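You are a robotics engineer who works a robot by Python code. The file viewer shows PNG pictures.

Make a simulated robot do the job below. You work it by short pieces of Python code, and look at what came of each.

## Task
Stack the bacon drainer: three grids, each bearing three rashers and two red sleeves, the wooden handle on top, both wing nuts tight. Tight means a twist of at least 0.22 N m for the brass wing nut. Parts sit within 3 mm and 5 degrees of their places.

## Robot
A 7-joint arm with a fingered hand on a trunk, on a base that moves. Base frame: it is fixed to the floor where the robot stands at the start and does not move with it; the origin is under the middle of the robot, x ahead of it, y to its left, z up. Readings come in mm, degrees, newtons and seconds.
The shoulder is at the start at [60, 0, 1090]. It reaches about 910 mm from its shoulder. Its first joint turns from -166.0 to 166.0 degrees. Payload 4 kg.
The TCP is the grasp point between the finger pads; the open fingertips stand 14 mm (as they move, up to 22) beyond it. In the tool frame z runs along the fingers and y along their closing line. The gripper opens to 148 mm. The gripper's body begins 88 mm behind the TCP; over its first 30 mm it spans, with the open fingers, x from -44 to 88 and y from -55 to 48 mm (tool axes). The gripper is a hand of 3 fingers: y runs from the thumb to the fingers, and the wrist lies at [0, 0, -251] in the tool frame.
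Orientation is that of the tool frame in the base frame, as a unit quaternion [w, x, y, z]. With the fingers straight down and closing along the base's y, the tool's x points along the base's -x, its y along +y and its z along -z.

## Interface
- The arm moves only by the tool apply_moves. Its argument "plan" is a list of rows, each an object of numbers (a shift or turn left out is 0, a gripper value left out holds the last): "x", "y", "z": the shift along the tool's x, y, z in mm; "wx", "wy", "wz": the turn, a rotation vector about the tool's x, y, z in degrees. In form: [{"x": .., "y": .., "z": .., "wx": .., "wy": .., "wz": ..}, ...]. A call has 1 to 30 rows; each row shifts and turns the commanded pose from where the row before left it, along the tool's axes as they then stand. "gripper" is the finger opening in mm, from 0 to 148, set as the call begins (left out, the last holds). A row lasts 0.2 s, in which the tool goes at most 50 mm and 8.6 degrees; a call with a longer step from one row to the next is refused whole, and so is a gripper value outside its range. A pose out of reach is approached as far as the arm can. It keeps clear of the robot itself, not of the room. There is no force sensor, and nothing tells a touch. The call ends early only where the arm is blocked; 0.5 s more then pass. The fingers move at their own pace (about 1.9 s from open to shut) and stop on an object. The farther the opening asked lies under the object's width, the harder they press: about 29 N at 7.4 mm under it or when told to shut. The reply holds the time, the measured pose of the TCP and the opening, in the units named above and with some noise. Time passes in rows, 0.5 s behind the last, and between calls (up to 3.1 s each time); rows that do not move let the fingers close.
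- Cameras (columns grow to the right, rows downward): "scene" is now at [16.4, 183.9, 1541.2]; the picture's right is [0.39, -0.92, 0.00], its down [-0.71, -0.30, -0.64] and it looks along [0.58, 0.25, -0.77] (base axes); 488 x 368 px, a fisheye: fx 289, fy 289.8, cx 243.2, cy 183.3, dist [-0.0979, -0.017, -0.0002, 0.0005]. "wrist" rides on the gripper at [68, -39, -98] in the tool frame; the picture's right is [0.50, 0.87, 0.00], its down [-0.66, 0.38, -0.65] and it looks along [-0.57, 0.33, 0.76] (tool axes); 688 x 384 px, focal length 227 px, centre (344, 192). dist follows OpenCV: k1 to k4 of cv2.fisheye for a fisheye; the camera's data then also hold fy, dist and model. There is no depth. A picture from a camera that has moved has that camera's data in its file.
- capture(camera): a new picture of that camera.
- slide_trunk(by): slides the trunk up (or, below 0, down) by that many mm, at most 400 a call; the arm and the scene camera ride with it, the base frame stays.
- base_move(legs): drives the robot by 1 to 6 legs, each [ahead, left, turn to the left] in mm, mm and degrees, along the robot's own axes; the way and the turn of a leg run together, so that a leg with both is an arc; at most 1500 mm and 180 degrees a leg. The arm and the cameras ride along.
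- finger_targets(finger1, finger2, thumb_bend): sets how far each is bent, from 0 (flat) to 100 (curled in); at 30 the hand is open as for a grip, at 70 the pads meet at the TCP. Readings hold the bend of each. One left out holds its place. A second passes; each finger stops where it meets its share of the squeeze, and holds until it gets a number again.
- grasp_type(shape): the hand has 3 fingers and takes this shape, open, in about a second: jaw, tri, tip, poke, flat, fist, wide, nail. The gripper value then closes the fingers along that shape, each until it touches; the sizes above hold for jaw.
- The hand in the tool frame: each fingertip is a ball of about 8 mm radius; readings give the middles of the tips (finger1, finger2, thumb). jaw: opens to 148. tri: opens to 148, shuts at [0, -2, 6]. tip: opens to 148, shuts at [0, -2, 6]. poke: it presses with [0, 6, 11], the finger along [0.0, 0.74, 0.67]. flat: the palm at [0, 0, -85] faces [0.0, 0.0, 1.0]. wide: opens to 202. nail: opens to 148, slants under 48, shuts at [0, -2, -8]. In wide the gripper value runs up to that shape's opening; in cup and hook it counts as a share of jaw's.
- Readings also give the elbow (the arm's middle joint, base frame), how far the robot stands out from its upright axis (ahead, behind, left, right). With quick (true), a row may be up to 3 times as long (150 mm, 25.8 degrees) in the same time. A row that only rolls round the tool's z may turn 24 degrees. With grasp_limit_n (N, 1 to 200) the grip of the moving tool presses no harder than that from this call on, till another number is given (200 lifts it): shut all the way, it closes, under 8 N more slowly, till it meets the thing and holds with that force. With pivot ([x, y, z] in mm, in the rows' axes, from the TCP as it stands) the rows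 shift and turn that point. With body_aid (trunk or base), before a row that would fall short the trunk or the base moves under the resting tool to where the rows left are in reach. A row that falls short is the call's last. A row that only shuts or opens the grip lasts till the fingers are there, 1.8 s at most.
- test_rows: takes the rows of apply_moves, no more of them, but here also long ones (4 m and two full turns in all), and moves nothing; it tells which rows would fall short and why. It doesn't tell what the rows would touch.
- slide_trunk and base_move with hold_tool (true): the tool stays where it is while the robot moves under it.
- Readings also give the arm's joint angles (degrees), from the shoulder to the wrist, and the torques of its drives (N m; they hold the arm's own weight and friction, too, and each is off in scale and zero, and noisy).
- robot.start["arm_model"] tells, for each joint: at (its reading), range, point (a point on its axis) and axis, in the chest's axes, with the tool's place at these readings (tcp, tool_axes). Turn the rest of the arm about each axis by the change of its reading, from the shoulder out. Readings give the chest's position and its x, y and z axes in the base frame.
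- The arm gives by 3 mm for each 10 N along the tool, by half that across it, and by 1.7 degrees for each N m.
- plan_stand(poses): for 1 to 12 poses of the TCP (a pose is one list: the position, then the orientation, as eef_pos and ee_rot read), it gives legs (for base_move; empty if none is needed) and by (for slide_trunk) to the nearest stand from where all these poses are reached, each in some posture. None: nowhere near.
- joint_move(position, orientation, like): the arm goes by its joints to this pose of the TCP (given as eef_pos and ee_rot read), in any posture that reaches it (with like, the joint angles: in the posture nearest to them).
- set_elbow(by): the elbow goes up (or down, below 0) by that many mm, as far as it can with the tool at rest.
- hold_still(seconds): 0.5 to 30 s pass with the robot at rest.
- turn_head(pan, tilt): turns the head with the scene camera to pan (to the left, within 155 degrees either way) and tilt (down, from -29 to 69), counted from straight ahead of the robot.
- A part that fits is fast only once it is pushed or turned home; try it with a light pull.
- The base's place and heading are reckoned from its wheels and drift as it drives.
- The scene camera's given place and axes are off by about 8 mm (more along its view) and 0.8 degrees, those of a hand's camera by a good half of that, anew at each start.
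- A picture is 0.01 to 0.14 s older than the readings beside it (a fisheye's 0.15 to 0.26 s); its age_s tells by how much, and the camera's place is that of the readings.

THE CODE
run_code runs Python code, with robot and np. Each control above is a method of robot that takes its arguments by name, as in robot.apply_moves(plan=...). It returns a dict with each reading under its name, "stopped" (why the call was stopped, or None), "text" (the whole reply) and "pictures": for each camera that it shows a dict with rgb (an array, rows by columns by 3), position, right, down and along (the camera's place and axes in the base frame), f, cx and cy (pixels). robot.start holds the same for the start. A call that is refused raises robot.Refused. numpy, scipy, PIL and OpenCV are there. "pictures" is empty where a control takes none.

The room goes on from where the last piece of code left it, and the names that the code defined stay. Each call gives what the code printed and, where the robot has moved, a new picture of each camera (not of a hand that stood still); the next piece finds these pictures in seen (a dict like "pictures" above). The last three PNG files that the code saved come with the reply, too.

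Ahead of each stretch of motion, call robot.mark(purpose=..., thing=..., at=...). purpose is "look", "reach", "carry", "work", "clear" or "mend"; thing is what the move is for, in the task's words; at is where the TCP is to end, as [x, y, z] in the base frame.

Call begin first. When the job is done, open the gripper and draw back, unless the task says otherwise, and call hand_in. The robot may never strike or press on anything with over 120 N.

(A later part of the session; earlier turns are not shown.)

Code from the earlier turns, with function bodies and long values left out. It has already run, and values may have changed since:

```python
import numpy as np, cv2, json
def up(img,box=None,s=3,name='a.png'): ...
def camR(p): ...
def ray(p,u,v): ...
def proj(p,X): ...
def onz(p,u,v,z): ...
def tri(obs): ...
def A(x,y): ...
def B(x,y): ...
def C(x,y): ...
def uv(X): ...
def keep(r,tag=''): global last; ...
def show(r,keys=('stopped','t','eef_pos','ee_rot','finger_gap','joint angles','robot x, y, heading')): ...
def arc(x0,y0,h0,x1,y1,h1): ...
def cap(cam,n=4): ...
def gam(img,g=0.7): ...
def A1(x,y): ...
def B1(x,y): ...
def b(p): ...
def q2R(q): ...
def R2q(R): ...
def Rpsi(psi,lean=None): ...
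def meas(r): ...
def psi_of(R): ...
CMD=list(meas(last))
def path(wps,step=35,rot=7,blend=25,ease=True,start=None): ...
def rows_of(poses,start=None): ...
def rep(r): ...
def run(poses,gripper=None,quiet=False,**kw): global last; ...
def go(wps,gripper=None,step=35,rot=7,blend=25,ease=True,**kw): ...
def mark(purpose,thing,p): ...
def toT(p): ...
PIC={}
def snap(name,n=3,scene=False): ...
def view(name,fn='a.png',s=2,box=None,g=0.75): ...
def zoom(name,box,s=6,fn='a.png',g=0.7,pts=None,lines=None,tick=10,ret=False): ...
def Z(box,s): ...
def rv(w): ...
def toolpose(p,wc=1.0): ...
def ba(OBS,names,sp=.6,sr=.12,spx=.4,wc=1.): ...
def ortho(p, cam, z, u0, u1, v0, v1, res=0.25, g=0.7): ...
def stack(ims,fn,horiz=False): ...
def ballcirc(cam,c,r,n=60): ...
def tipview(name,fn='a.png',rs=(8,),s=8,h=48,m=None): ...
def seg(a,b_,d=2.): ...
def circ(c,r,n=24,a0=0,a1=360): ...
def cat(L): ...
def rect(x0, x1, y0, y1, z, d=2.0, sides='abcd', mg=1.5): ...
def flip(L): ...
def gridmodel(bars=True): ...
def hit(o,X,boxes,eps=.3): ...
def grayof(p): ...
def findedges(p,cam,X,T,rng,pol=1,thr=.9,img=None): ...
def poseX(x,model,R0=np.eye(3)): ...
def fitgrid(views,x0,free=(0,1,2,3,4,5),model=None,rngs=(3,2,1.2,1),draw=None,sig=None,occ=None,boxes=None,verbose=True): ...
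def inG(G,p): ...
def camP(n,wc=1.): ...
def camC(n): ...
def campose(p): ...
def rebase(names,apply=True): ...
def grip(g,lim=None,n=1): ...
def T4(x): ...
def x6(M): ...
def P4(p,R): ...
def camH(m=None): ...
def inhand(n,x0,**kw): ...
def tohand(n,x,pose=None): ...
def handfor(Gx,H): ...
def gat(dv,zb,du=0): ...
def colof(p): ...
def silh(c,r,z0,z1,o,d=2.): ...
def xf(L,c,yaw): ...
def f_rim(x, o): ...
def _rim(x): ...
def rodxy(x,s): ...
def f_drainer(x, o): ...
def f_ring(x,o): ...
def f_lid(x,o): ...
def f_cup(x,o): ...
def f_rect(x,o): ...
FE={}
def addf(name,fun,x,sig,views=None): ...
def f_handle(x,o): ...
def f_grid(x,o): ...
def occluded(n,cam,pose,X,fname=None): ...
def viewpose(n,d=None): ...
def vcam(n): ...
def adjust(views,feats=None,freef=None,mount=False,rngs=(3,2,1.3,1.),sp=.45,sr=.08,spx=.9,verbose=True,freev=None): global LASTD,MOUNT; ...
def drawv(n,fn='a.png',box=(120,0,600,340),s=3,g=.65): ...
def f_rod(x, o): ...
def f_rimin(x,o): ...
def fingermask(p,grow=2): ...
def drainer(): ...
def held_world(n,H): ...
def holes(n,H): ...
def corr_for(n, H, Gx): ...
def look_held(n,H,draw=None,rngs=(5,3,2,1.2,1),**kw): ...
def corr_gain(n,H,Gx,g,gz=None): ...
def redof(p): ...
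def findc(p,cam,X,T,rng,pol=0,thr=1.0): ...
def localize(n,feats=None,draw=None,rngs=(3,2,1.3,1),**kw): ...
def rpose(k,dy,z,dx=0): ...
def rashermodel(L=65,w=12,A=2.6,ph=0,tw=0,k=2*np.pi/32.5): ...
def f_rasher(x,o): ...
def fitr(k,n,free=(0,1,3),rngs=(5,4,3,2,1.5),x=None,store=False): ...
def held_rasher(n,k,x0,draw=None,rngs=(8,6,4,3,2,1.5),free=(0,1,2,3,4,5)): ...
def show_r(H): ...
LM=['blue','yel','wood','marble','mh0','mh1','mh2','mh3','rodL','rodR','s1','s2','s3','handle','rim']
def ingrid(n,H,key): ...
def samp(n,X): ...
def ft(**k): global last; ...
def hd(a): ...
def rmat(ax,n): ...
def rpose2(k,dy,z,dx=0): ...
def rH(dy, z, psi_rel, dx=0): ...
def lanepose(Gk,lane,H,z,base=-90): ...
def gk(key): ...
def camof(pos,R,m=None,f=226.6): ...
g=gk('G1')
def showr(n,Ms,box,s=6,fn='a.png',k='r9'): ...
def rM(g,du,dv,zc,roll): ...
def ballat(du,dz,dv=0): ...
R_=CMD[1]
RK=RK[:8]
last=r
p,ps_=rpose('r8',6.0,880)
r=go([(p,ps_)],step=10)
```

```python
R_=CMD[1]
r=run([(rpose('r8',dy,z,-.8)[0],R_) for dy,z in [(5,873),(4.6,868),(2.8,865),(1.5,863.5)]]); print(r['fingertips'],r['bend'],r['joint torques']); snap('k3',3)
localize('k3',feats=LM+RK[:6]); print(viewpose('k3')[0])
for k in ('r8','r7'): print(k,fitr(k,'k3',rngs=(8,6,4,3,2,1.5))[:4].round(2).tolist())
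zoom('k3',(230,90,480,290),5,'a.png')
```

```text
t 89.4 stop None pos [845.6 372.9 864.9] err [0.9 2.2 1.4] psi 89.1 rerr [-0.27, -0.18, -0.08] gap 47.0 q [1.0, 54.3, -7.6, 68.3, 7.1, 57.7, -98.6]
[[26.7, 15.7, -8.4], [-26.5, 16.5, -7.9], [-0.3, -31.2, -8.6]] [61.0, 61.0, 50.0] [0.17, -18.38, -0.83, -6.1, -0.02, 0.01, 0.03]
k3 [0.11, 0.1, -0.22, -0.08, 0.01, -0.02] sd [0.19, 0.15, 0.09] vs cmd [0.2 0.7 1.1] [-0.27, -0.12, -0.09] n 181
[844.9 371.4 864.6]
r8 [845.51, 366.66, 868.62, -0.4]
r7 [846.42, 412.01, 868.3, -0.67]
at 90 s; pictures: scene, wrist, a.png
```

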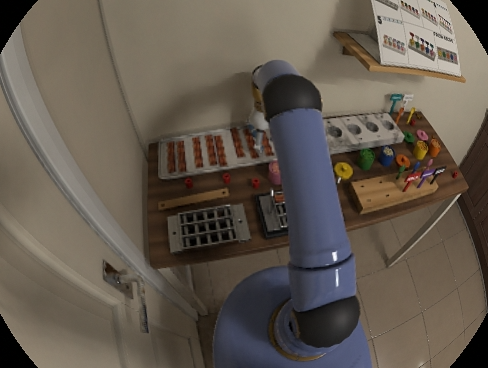

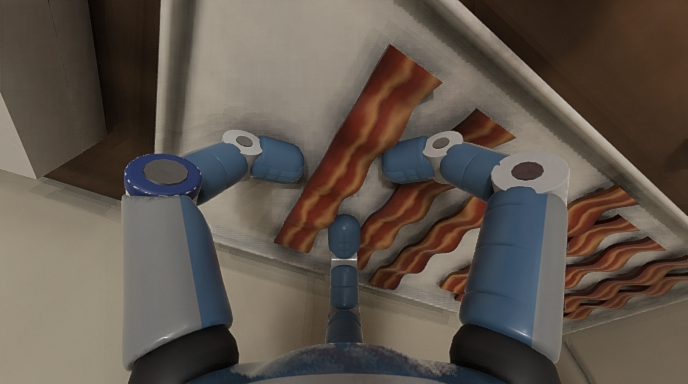

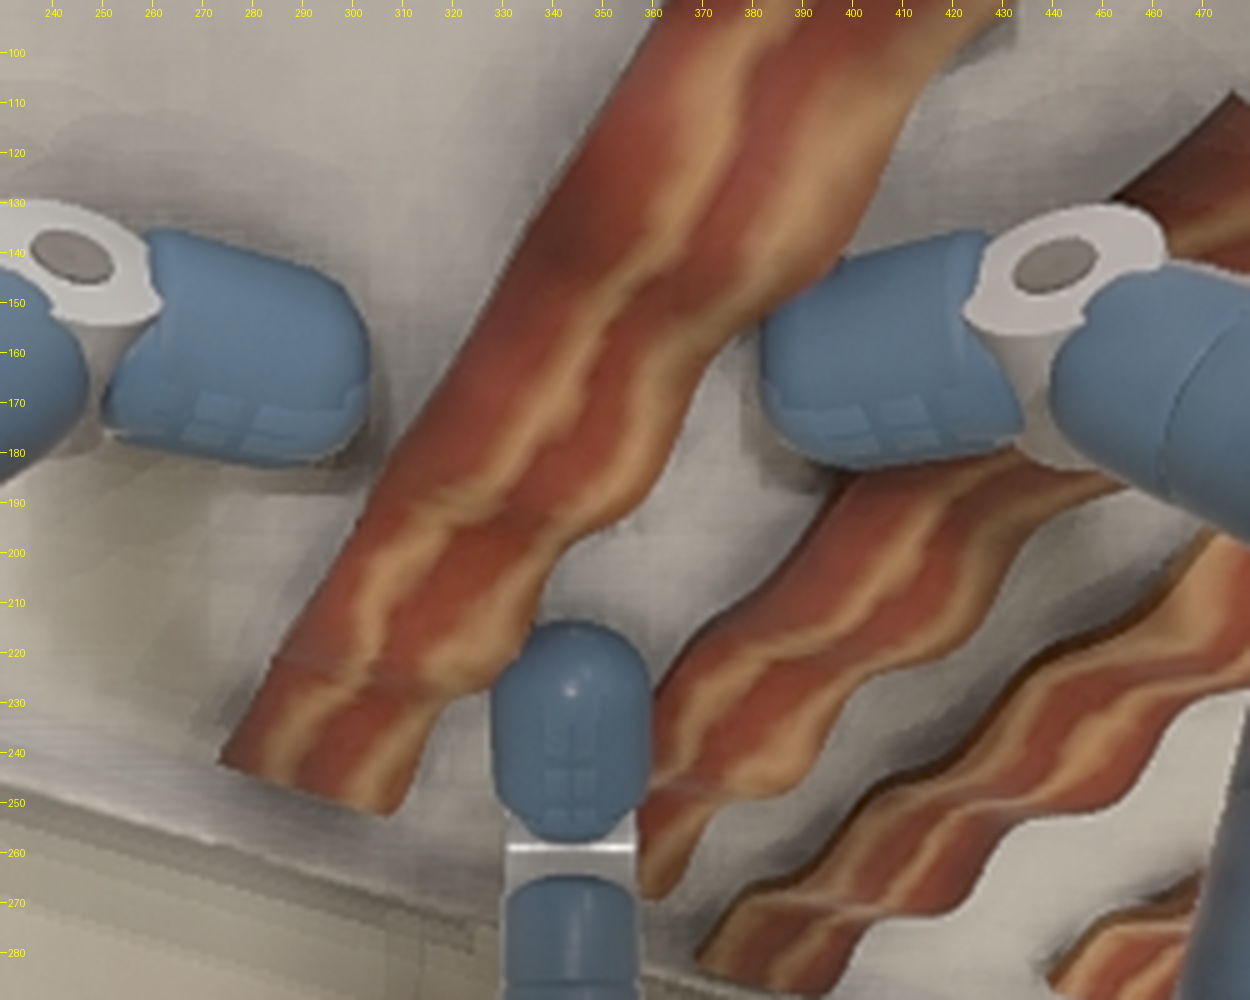

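```python
r=run([(CMD[0]+[0,-1,-2],R_),(CMD[0]+[0,-2,-4],R_)]); print(r['fingertips'],r['bend'],r['joint torques']); snap('k4',3)
localize('k4',feats=LM+RK[:6]); print(viewpose('k4')[0])
for k in ('r8','r7'): print(k,fitr(k,'k4',rngs=(10,8,6,4,3,2,1.5))[:4].round(2).tolist())
zoom('k4',(230,90,480,290),5,'a.png')
```

```text
t 90.3 stop None pos [845.  370.5 863.7] err [0.3 1.8 4.2] psi 89.1 rerr [-0.18, -0.31, -0.08] gap 47.9 q [1.2, 54.5, -7.5, 68.1, 7.2, 57.5, -98.8]
[[26.8, 15.4, -8.7], [-25.6, 16.1, -8.3], [-0.3, -31.2, -8.6]] [62.0, 62.0, 50.0] [0.59, -15.25, -0.96, -4.87, -0.1, -0.05, 0.04]
k4 [0.26, 0.41, 0.44, -0.0, 0.0, -0.04] sd [0.2, 0.32, 0.22] vs cmd [0.5 1.1 3.4] [-0.14, -0.23, -0.05] n 154
[845.2 369.8 862.9]
r8 [845.52, 365.15, 868.62, 0.06]
r7 [846.42, 411.77, 868.3, -0.66]
at 90 s; pictures: scene, wrist, a.png
```

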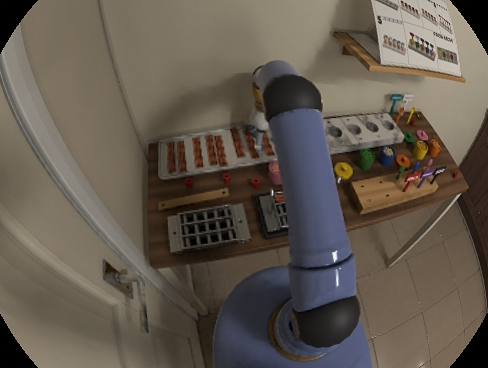

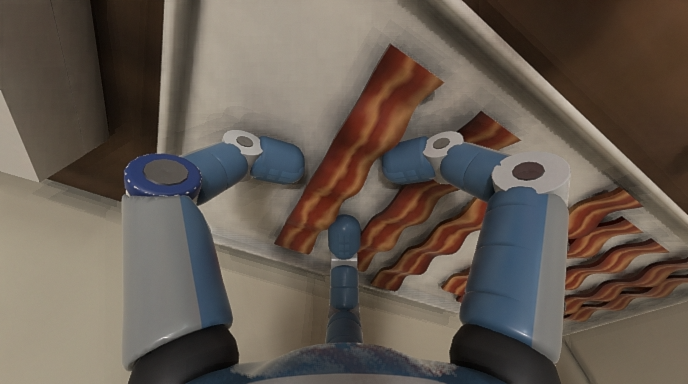

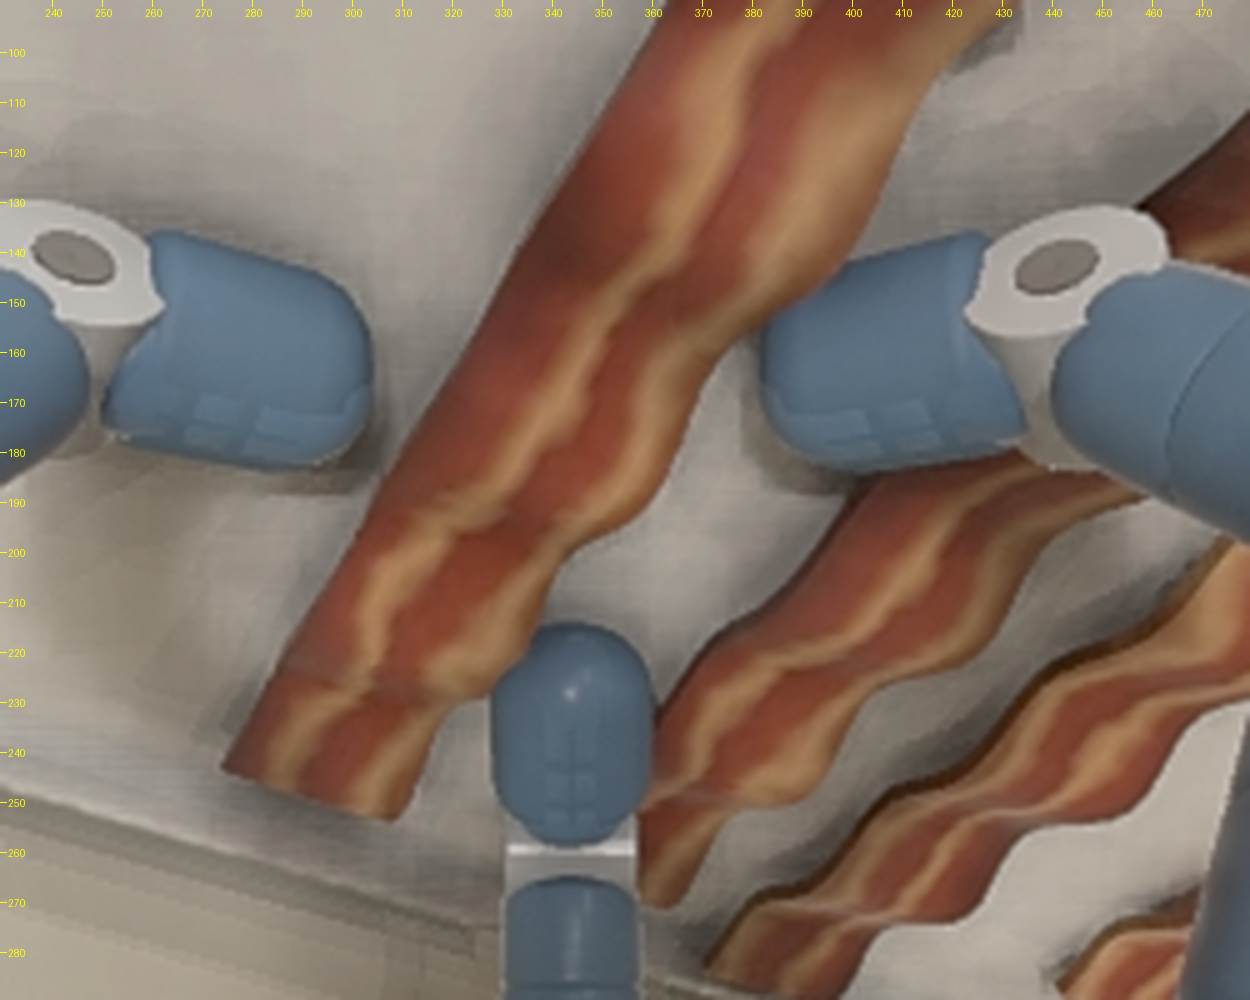

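```python
r=run([(CMD[0]+[0,0,1.5],R_)],gripper=0,grasp_limit_n=5); print(r['fingertips'],r['bend'],r['joint torques']); snap('k5',3)
FE['r8']['x'][:4]=[845.5,365.1,868.6,0]
Hr=held_rasher('k5','r8',rH(-6,5,0),free=(0,1,2,3,4,5),rngs=(10,8,6,4,3,2,1.5)); show_r(Hr)
mark('carry','rasher',(586,338,893))
r=go([(CMD[0]+[0,0,16],None)],step=8,ease=False); print(r['fingertips'],r['joint torques']); snap('k6',3)
Hr=held_rasher('k6','r8',Hr); show_r(Hr)
stack([zoom(n,(230,20,480,280),3,ret=True) for n in ('k5','k6')],'a.png',True)
```

```text
t 91.0 stop None pos [845.4 369.2 863.8] err [0.7 0.5 2.8] psi 89.1 rerr [-0.27, -0.18, -0.08] gap 37.1 q [1.3, 54.5, -7.6, 68.1, 7.1, 57.6, -98.9]
[[21.9, 13.4, -7.8], [-22.1, 12.6, -7.9], [-0.3, -25.6, -8.7]] [65.0, 65.0, 54.0] [-0.26, -16.2, -0.54, -4.6, 0.09, 0.13, 0.06]
rasher in hand [-5.45, -0.05, 4.42, 3.03, -3.47, -89.83] n 76 med 0.28
yaw -89.9 pitch 0.3 roll 4.1
t 91.9 stop None pos [844.9 370.5 878.8] err [0.2 1.8 1.8] psi 89.1 rerr [-0.27, -0.18, -0.08] gap 31.7 q [1.3, 53.2, -7.6, 67.8, 6.9, 59.1, -98.7]
[[18.1, 11.7, -9.7], [-17.4, 11.8, -9.8], [-0.3, -25.6, -8.7]] [0.42, -18.05, -0.75, -6.39, -0.01, 0.1, 0.0]
rasher in hand [-5.8, -0.5, 2.52, -6.16, -3.97, -91.16] n 85 med 0.36
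yaw -91.2 pitch 6.4 roll -1.3
at 92 s; pictures: scene, wrist, a.png
```

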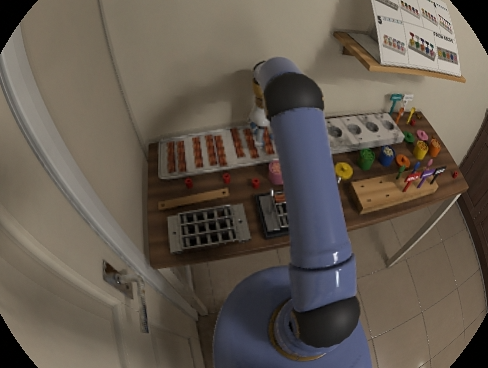

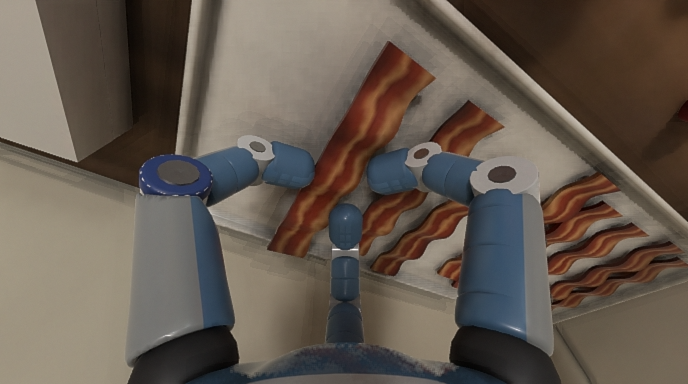

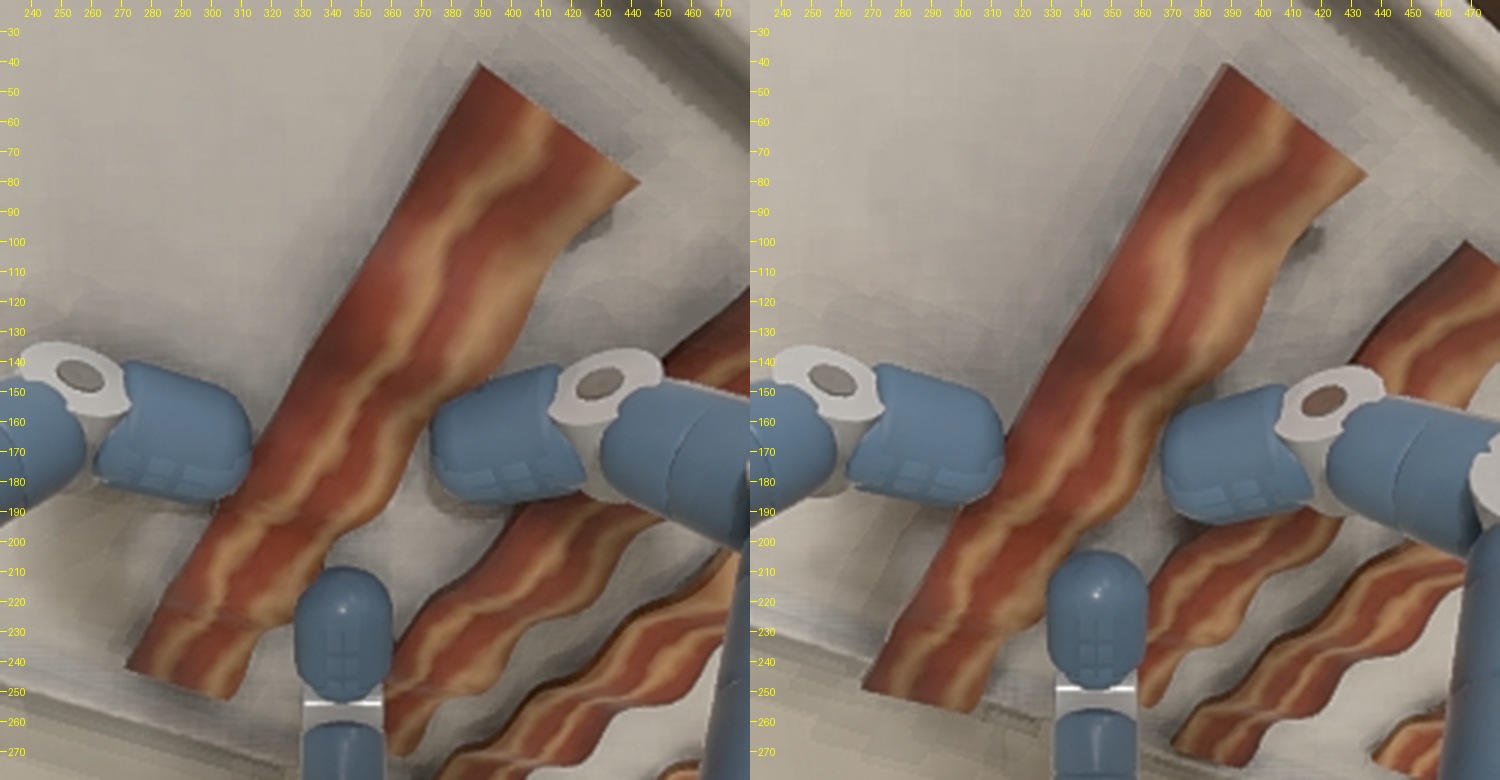

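```python
def still(s):
    global last
    r=robot.hold_still(seconds=s); last=r; print('t',r['t'],r['fingertips']); return r
for i in range(3):
    still(1.0); snap('k7%d'%i,2); Hr=held_rasher('k7%d'%i,'r8',Hr); show_r(Hr)
stack([zoom(n,(230,20,480,280),2,ret=True) for n in ('k70','k71','k72')],'a.png',True)
```

```text
t 92.9 [[17.0, 12.1, -8.1], [-16.9, 12.0, -9.3], [-0.3, -25.6, -8.7]]
rasher in hand [-5.67, -0.28, 2.18, -7.36, -5.03, -90.72] n 82 med 0.37
yaw -90.8 pitch 7.9 roll -1.4
t 93.9 [[17.0, 12.1, -8.1], [-16.9, 12.0, -9.3], [-0.3, -25.6, -8.7]]
rasher in hand [-5.58, -0.23, 1.65, -7.88, -5.4, -90.8] n 81 med 0.29
yaw -90.9 pitch 8.4 roll -1.5
t 94.9 [[17.0, 12.1, -8.1], [-16.9, 12.0, -9.3], [-0.3, -25.6, -8.7]]
rasher in hand [-5.49, -0.19, 1.36, -7.96, -5.8, -90.87] n 82 med 0.29
yaw -91.0 pitch 8.8 roll -1.3
at 95 s; pictures: scene, wrist, a.png
```

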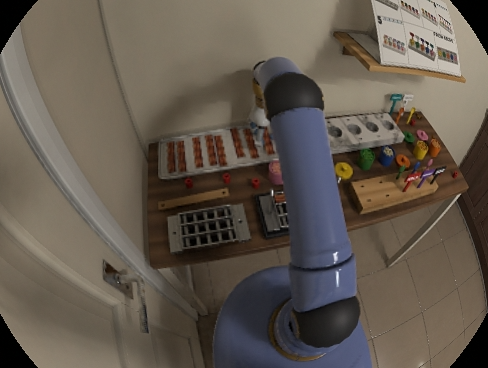

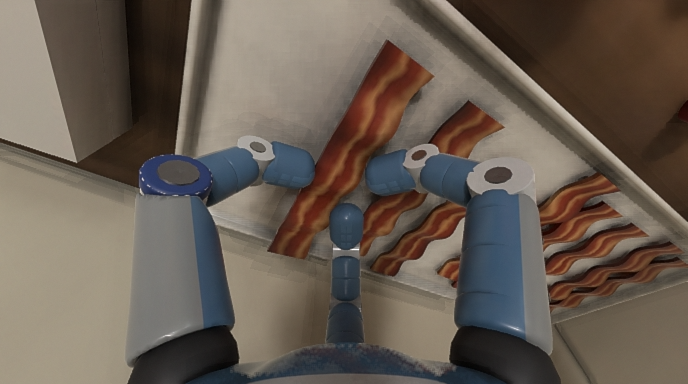

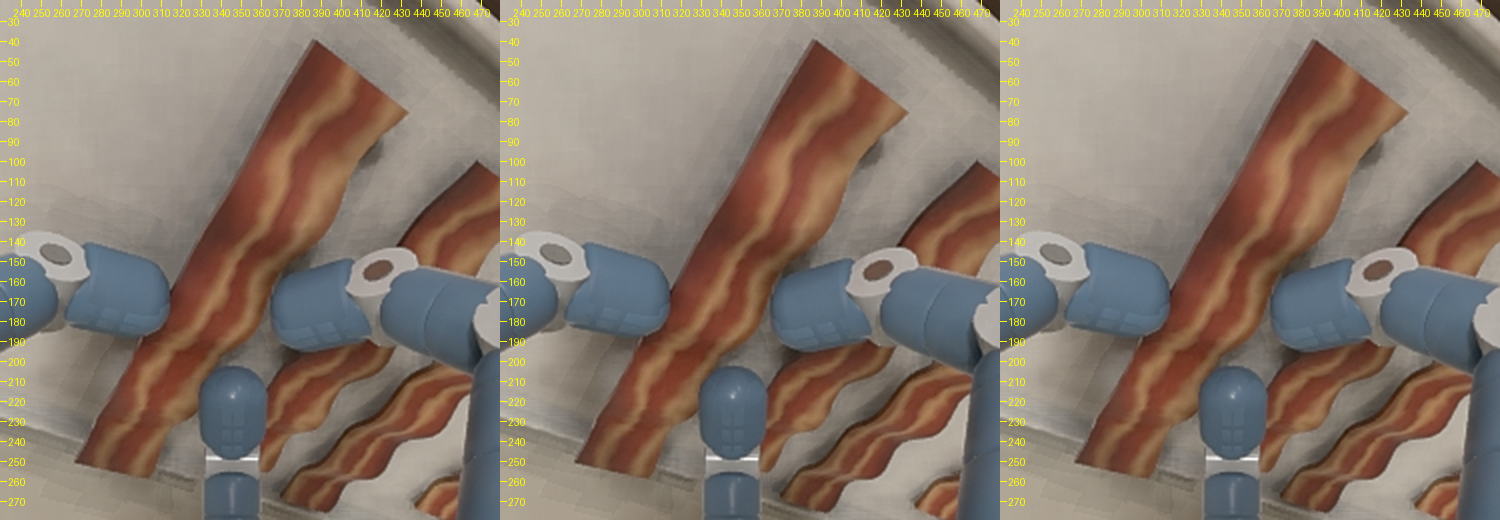

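```python
mark('mend','rasher',CMD[0]+[0,0,-16])
c=CMD[0].copy()
r=run([(c+[0,0,-8],R_),(c+[0,0,-14],R_),(c+[0,0,-16.5],R_),(c+[0,0,-16.5],R_)],grasp_limit_n=2.5); print(r['fingertips'],r['joint torques']); snap('k8',3)
Hr=held_rasher('k8','r8',rH(-5.5,4.5,0)); show_r(Hr)
mark('carry','rasher',(584,338,893))
r=go([(CMD[0]+[0,0,18],None)],step=6,ease=False); print(r['fingertips'],r['joint torques']); snap('k9',3)
Hr=held_rasher('k9','r8',Hr); show_r(Hr)
for i in range(2):
    still(1.0); snap('k9%d'%i,2); Hr=held_rasher('k9%d'%i,'r8',Hr); show_r(Hr)
stack([zoom(n,(230,20,480,280),2,ret=True) for n in ('k8','k9','k91')],'a.png',True)
```

```text
t 95.8 stop None pos [846.  368.4 864. ] err [ 1.3 -0.3  3.5] psi 89.1 rerr [-0.16, -0.2, -0.08] gap 31.2 q [0.6, 54.6, -9.1, 68.0, 8.6, 57.8, -99.8]
[[16.7, 11.8, -9.4], [-16.8, 11.8, -9.6], [-0.3, -25.6, -8.7]] [0.24, -16.33, -0.99, -4.84, 0.02, -0.1, 0.01]
rasher in hand [-6.53, -0.14, 4.5, 2.49, -2.63, -90.49] n 75 med 0.24
yaw -90.5 pitch 0.1 roll 3.3
t 96.7 stop None pos [845.9 370.4 879.8] err [1.2 1.7 1.3] psi 89.1 rerr [-0.27, -0.18, -0.08] gap 31.2 q [0.5, 53.2, -9.1, 67.7, 8.3, 59.5, -99.5]
[[18.0, 12.1, -8.7], [-17.9, 11.9, -9.1], [-0.3, -25.6, -8.7]] [0.38, -17.97, -0.97, -6.36, -0.02, 0.07, 0.03]
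rasher in hand [-6.03, -0.35, 2.4, -5.25, 3.72, -91.0] n 77 med 0.24
yaw -91.0 pitch 1.0 roll -5.7
t 97.7 [[18.0, 12.1, -8.7], [-17.9, 11.9, -9.1], [-0.3, -25.6, -8.7]]
rasher in hand [-5.92, -0.37, 2.07, -5.6, 3.68, -91.05] n 80 med 0.26
yaw -91.1 pitch 1.3 roll -5.9
t 98.7 [[17.9, 11.8, -7.8], [-17.9, 11.9, -9.1], [-0.3, -25.6, -8.7]]
rasher in hand [-5.69, -0.57, 2.04, -6.37, 4.64, -91.21] n 74 med 0.26
yaw -91.3 pitch 1.2 roll -7.0
at 99 s; pictures: scene, wrist, a.png
```

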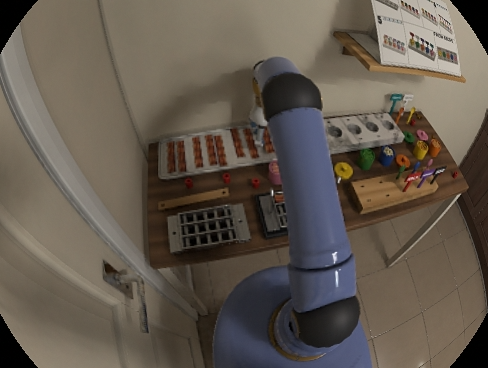

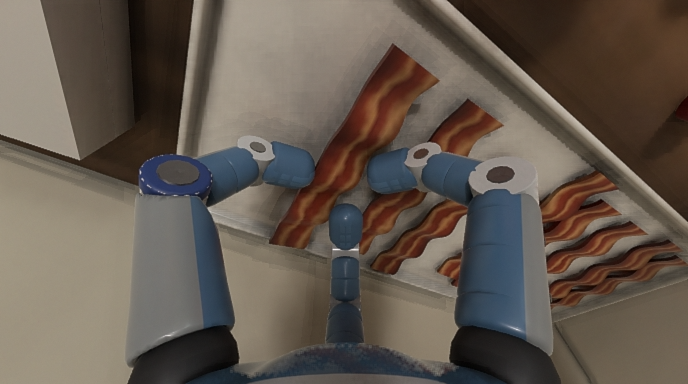

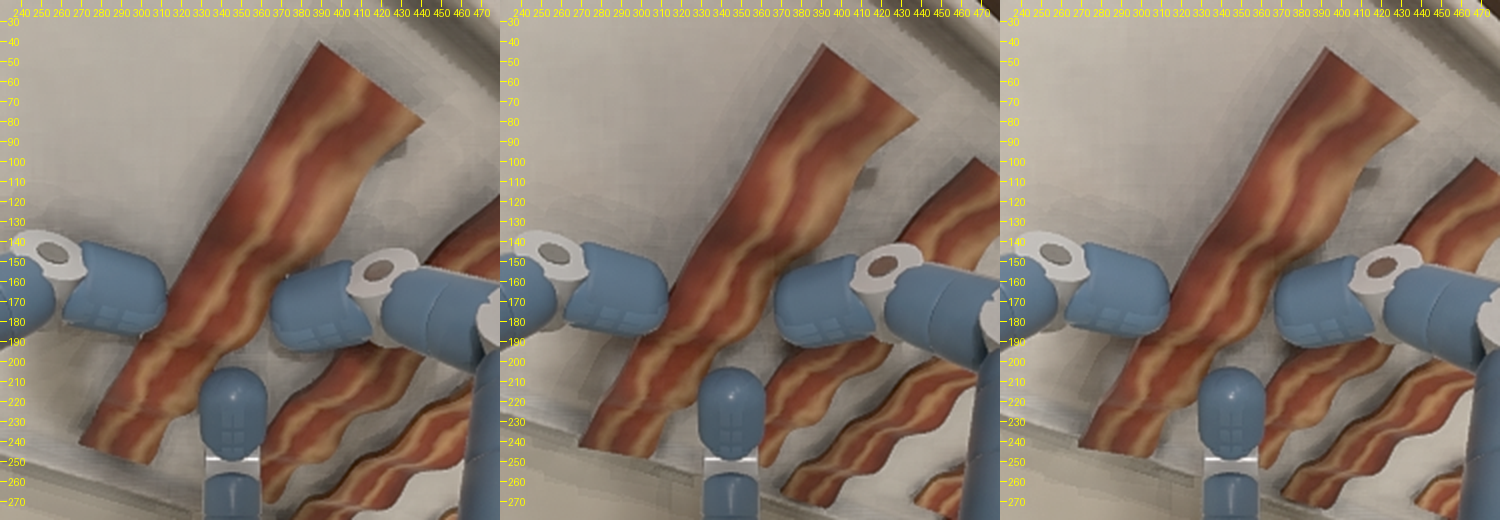

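```python
p,ps_=lanepose(gk('G1'),0,Hr,902);print(p,ps_)
r=go([((835,366,915),80),((790,352,930),62),((660,339,930),8),(p+[14,0,18],ps_),(p,ps_)],step=30,rot=8,blend=18); print(r['fingertips']); snap('k10',3)
Hr=held_rasher('k10','r8',Hr,rngs=(5,3,2,1.5)); show_r(Hr)
PIC['k10']['held']=[('rasher',Hr)]
localize('k10',feats=LM+['G1']); M=ingrid('k10',Hr,'G1'); zoom('k10',(180,0,520,300),4,'a.png')
```

```text
[584.1 338.4 902. ] -0.20331149508403712
t 102.0 stop None pos [584.5 338.3 904.2] err [ 0.4 -0.1  2.2] psi -0.2 rerr [0.06, -0.1, 0.0] gap 29.0 q [-14.7, 18.4, -33.3, 130.7, 17.9, 35.0, -32.1]
[[17.5, 11.7, -9.1], [-17.4, 12.4, -8.6], [-0.5, -24.6, -7.2]]
rasher in hand [-6.81, 0.28, 2.73, -4.0, 2.75, -89.53] n 75 med 0.37
yaw -89.6 pitch 0.8 roll -4.3
k10 [0.17, 0.87, 0.02, -0.04, -0.04, -0.05] sd [0.08, 0.06, 0.14] vs cmd [0.1 1.1 1.3] [0.05, -0.12, -0.06] n 186
in grid [-1.0, 1.9, 25.6] yaw 1.7
at 102 s; pictures: scene, wrist, a.png
```

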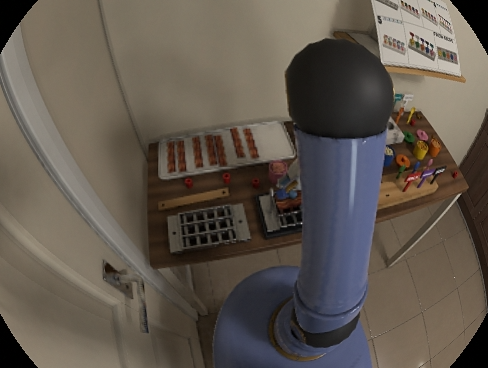

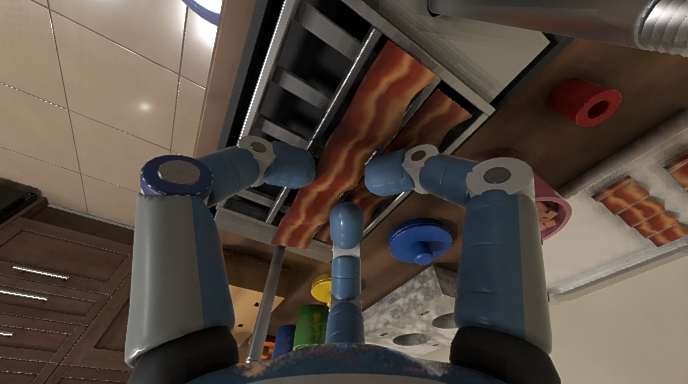

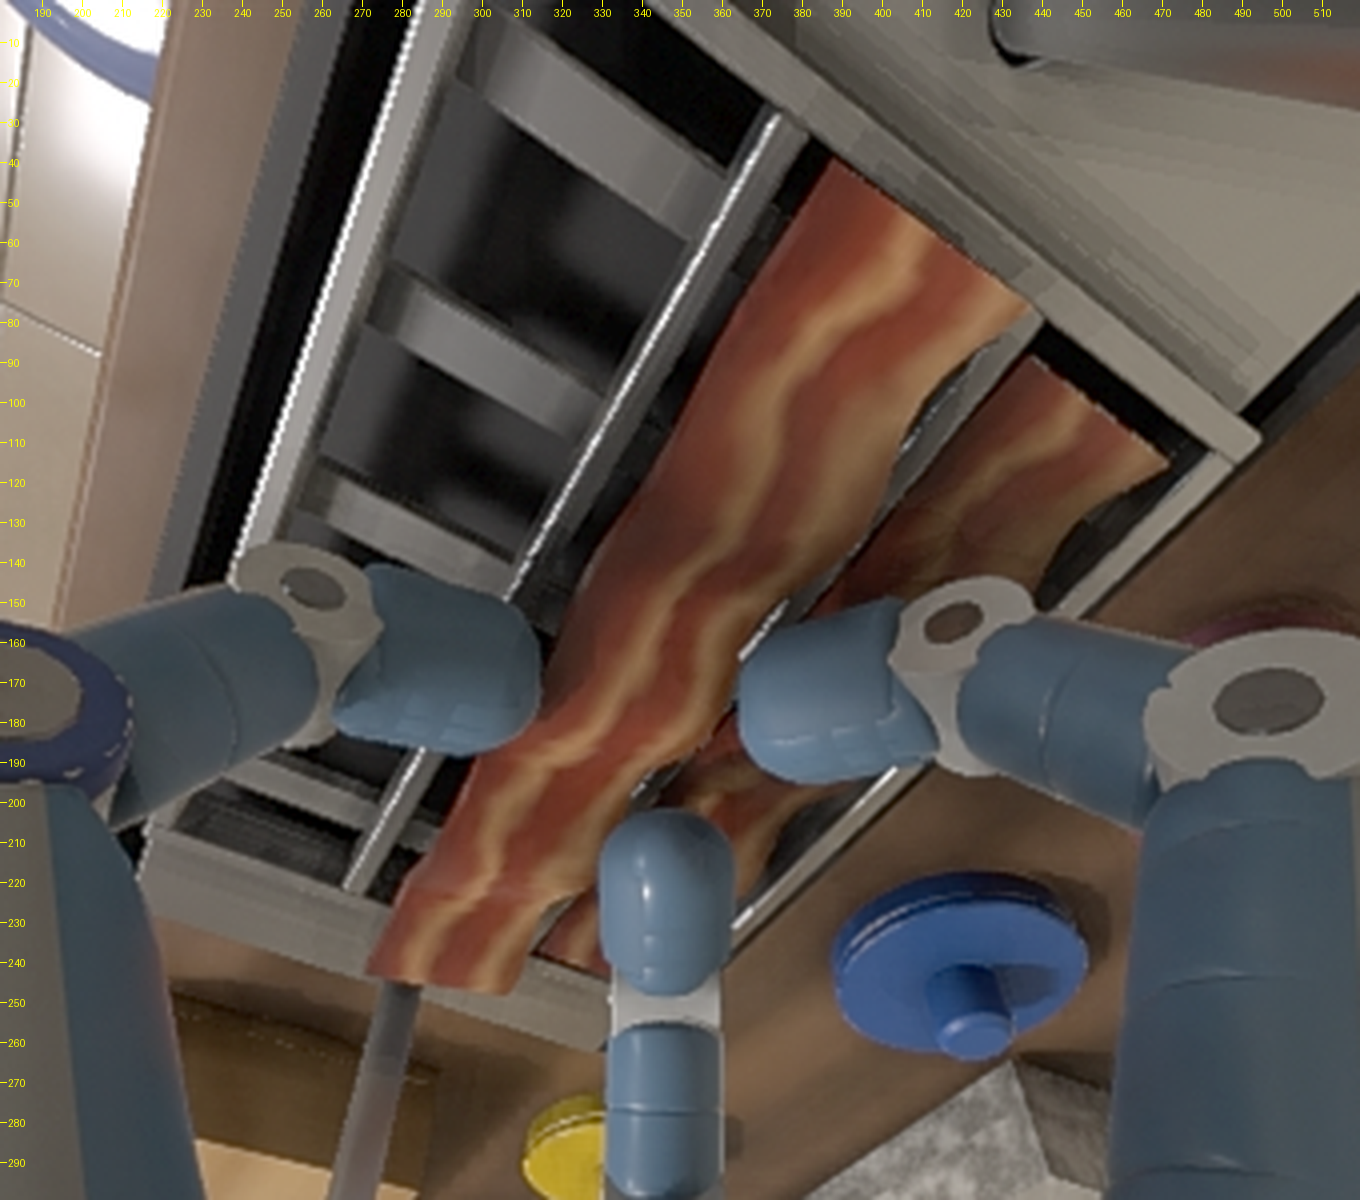

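```python
def placefix(n,H,key,lane,dz):
    M=held_world(n,H); g=gk(key); yaw=np.degrees(np.arctan2(M[1,0],M[0,0])); dyaw=(g[5]-90-yaw+90)%180-90
    c,C=PIC[n]['cmd']; tgt=inG(g,(lane,0,0)); D=rv([0,0,dyaw]); p=D@(c-M[:3,3])+np.r_[tgt[:2],M[2,3]]; p[2]+=dz; return p,D@C
cam=vcam('k10'); g=gk('G1')
for uvp in [(437,89),(471,116)]: print('r9 corner in grid',rv([0,0,-g[5]])@(onz(cam,*uvp,g[2]+11.5)-g[:3]))
p,R_=placefix('k10',Hr,'G1',0,891.8-viewpose('k10')[0][2]-.3)
r=go([(p+[0,0,4],R_),(p,R_)],step=6,blend=0); print(r['joint torques'])
mark('clear','rasher',p+[0,0,30])
r=grip(44,10); snap('k11',3); localize('k11',feats=LM+['G1'])
addf('p1m',f_rasher,[*inG(g,(0,0,8.3)),g[5]-90,*FE['r8']['x'][4:]],[3]*10)
x=fitr('p1m','k11',(0,1,2,3)); print('in grid',rv([0,0,-g[5]])@(x[:3]-g[:3]),x[3]-g[5]+90); del FE['p1m']
zoom('k11',(180,0,520,300),4,'a.png')
```

```text
r9 corner in grid [20.8 63.8 11.5]
r9 corner in grid [45.6 63.4 11.5]
t 103.2 stop None pos [585.1 337.6 891.4] err [0.  1.4 1.2] psi -2.0 rerr [0.06, -0.1, -0.16] gap 29.0 q [-13.4, 20.5, -32.3, 130.7, 20.1, 33.4, -32.6]
[0.39, -8.98, -1.16, -4.05, 0.07, -0.04, 0.02]
t 104.0 stop None pos [585.1 337.6 891.6] err [0.  1.4 1.4] psi -2.0 rerr [0.06, -0.1, -0.16] gap 45.7 q [-13.4, 20.4, -32.4, 130.7, 20.1, 33.4, -32.6]
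tips [[24.8, 15.4, -8.2], [-25.2, 15.2, -7.9], [0.4, -30.0, -8.2]] [62.0, 62.0, 51.0]
k11 [0.11, 0.28, 0.32, -0.03, -0.04, -0.04] sd [0.08, 0.08, 0.13] vs cmd [0.4 1.2 1.8] [0.03, -0.11, -0.11] n 163
in grid [-0.6  0.1 10.2] -1.0189675270988658
at 104 s; pictures: scene, wrist, a.png
```

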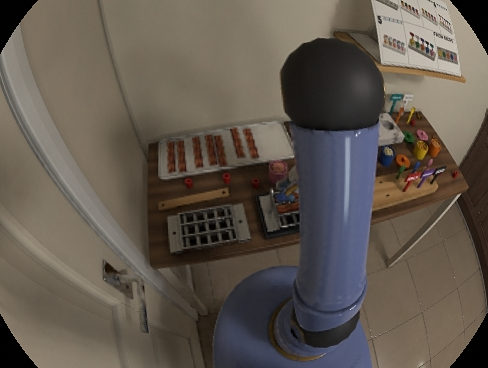

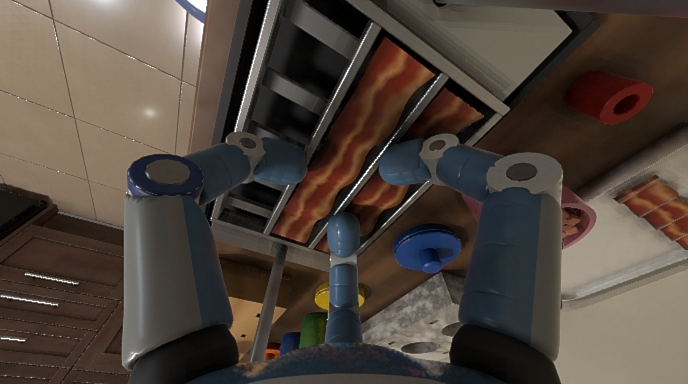

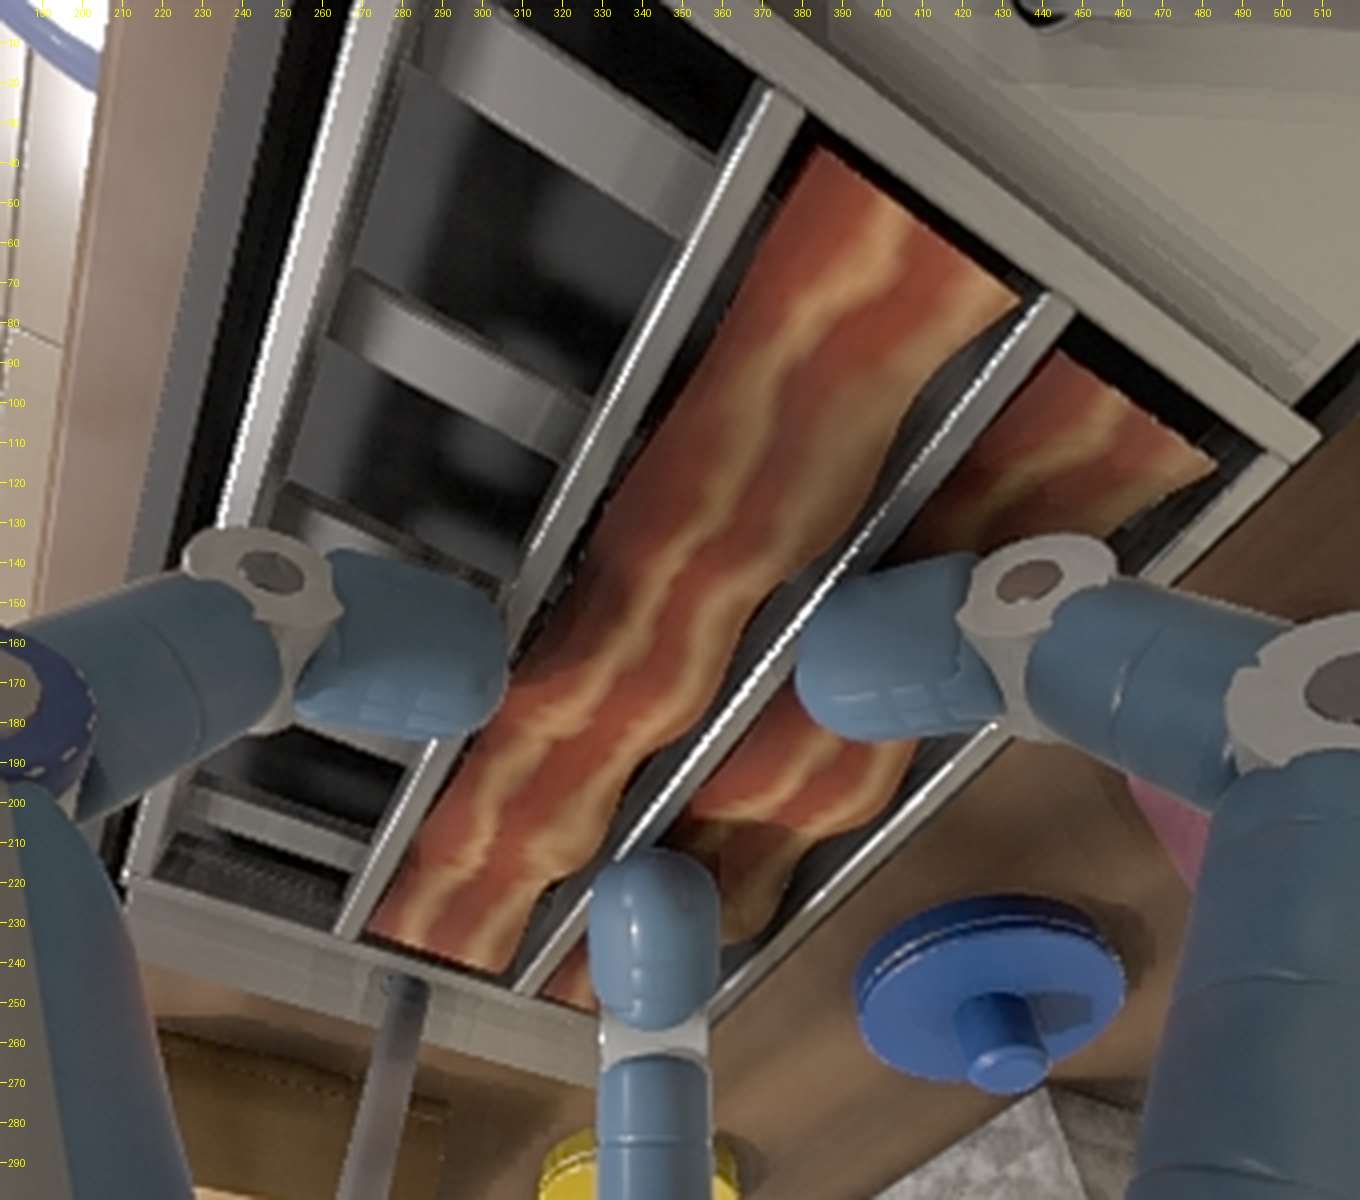

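```python
R8=FE.pop('r8'); RK=RK[:7]
mark('reach','rasher',rpose('r7',5,881)[0])
r=go([(CMD[0]+[2,0,25],None),(CMD[0]+[20,2,52],8),((700,375,950),45)],step=30,rot=8.3,grasp_limit_n=12)
r=ft(finger1=58,finger2=58,thumb_bend=55)
p,ps_=rpose('r7',6,903)
r=go([((815,410,935),ps_),(p,ps_)],step=30,rot=8.3); print(r['fingertips'],r['bend']); snap('r7a',3)
localize('r7a',feats=LM+RK)
for k in ('r7','r6'): print(k,fitr(k,'r7a',store=True)[:4].round(2).tolist())
```

```text
t 106.1 stop None pos [699.2 375.9 950.6] err [-0.8  0.9  0.6] psi 45.0 rerr [0.19, -0.13, 0.01] gap 42.6 q [-10.5, 25.6, -21.3, 105.7, 12.0, 50.7, -61.9]
t 107.4 stop None pos [699.2 376.1 950.6] err [-0.8  1.1  0.6] psi 44.9 rerr [0.19, -0.13, -0.1] gap 23.8 q [-10.5, 25.5, -21.4, 105.9, 12.0, 50.6, -61.9]
tips [[19.0, 11.1, -1.5], [-19.3, 11.1, -2.7], [0.0, -23.3, -6.8]] [66.0, 65.0, 56.0]
t 109.7 stop None pos [846.4 418.  904.9] err [-0.1 -0.   1.9] psi 88.8 rerr [0.14, 0.09, -0.1] gap 43.8 q [-4.5, 50.9, -9.6, 67.3, 8.6, 62.5, -94.8]
[[27.6, 16.0, 6.5], [-27.6, 16.2, 7.1], [-0.2, -35.8, 6.9]] [57.0, 57.0, 55.0]
r7a [-0.13, 0.0, 0.6, -0.01, 0.03, -0.04] sd [0.1, 0.11, 0.16] vs cmd [-0.2 -0.4  2.1] [0.05, 0.07, -0.12] n 284
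r7 [846.38, 412.51, 868.3, -0.6]
r6 [860.59, 453.01, 869.13, -0.44]
at 110 s; pictures: scene, wrist
```

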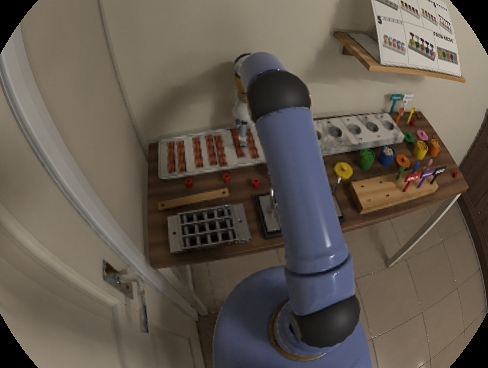

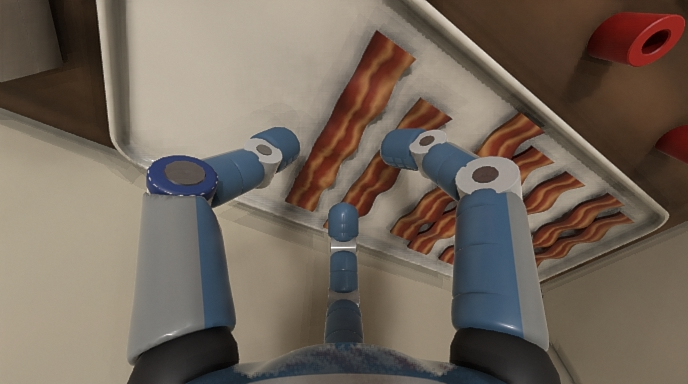

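```python
import inspect
snap('r7b',4,scene=True)
localize('r7b',feats=LM+['pink'])
for k in ('r7','r6','r5'): print(k,np.round(fitr(k,'r7b'),2)[:4])
view('r7b','a.png',2)
view('r7bs','b.png',2)
print(last['fingertips'],last['bend'],last['text'])
```

```text
r7b [-0.16, 0.3, 0.39, 0.02, 0.03, -0.01] sd [0.21, 0.34, 0.32] vs cmd [-0.3 -0.1  1.9] [0.08, 0.07, -0.09] n 36
r7 [846.3 412.8 868.3  -0.6]
r6 [860.5 453.2 869.1  -0.4]
r5 [837.9 511.8 868.5  -1.1]
[[27.6, 16.0, 6.5], [-27.6, 16.2, 7.1], [-0.2, -35.8, 6.9]] [57.0, 57.0, 55.0] t: 109.7
eef_pos: [613.3, 717.6, 904.9]
ee_rot: [-0.001, -0.191, 0.982, 0.001]
finger_gap: 43.8
shape: fingers
bend: [57.0, 57.0, 55.0]
fingertips: [[27.6, 16.0, 6.5], [-27.6, 16.2, 7.1], [-0.2, -35.8, 6.9]]
joint angles: [-4.5, 50.9, -9.6, 67.3, 8.6, 62.5, -94.8]
joint torques: [0.43, -18.33, -0.8, -5.98, 0.06, -0.05, 0.01]
elbow: [325.5, 621.7, 1273.4]
joints allow a turn about the tool's z of: [290.0, -100.0]
trunk travel left (down, up): [-525.0, 65.0]
robot x, y, heading: [14.3, 473.3, 22.7]
stands out: [712.0, 329.0, 324.0, 297.0]
chest position: [17.2, 474.9, 1088.6]
chest axes: [[0.9211, 0.3892, -0.0002], [-0.3892, 0.9211, 0.0], [0.0002, 0.0001, 1.0]]
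head pan, tilt: [-12.0, 55.0]
at 110 s; pictures: a.png, b.png
```

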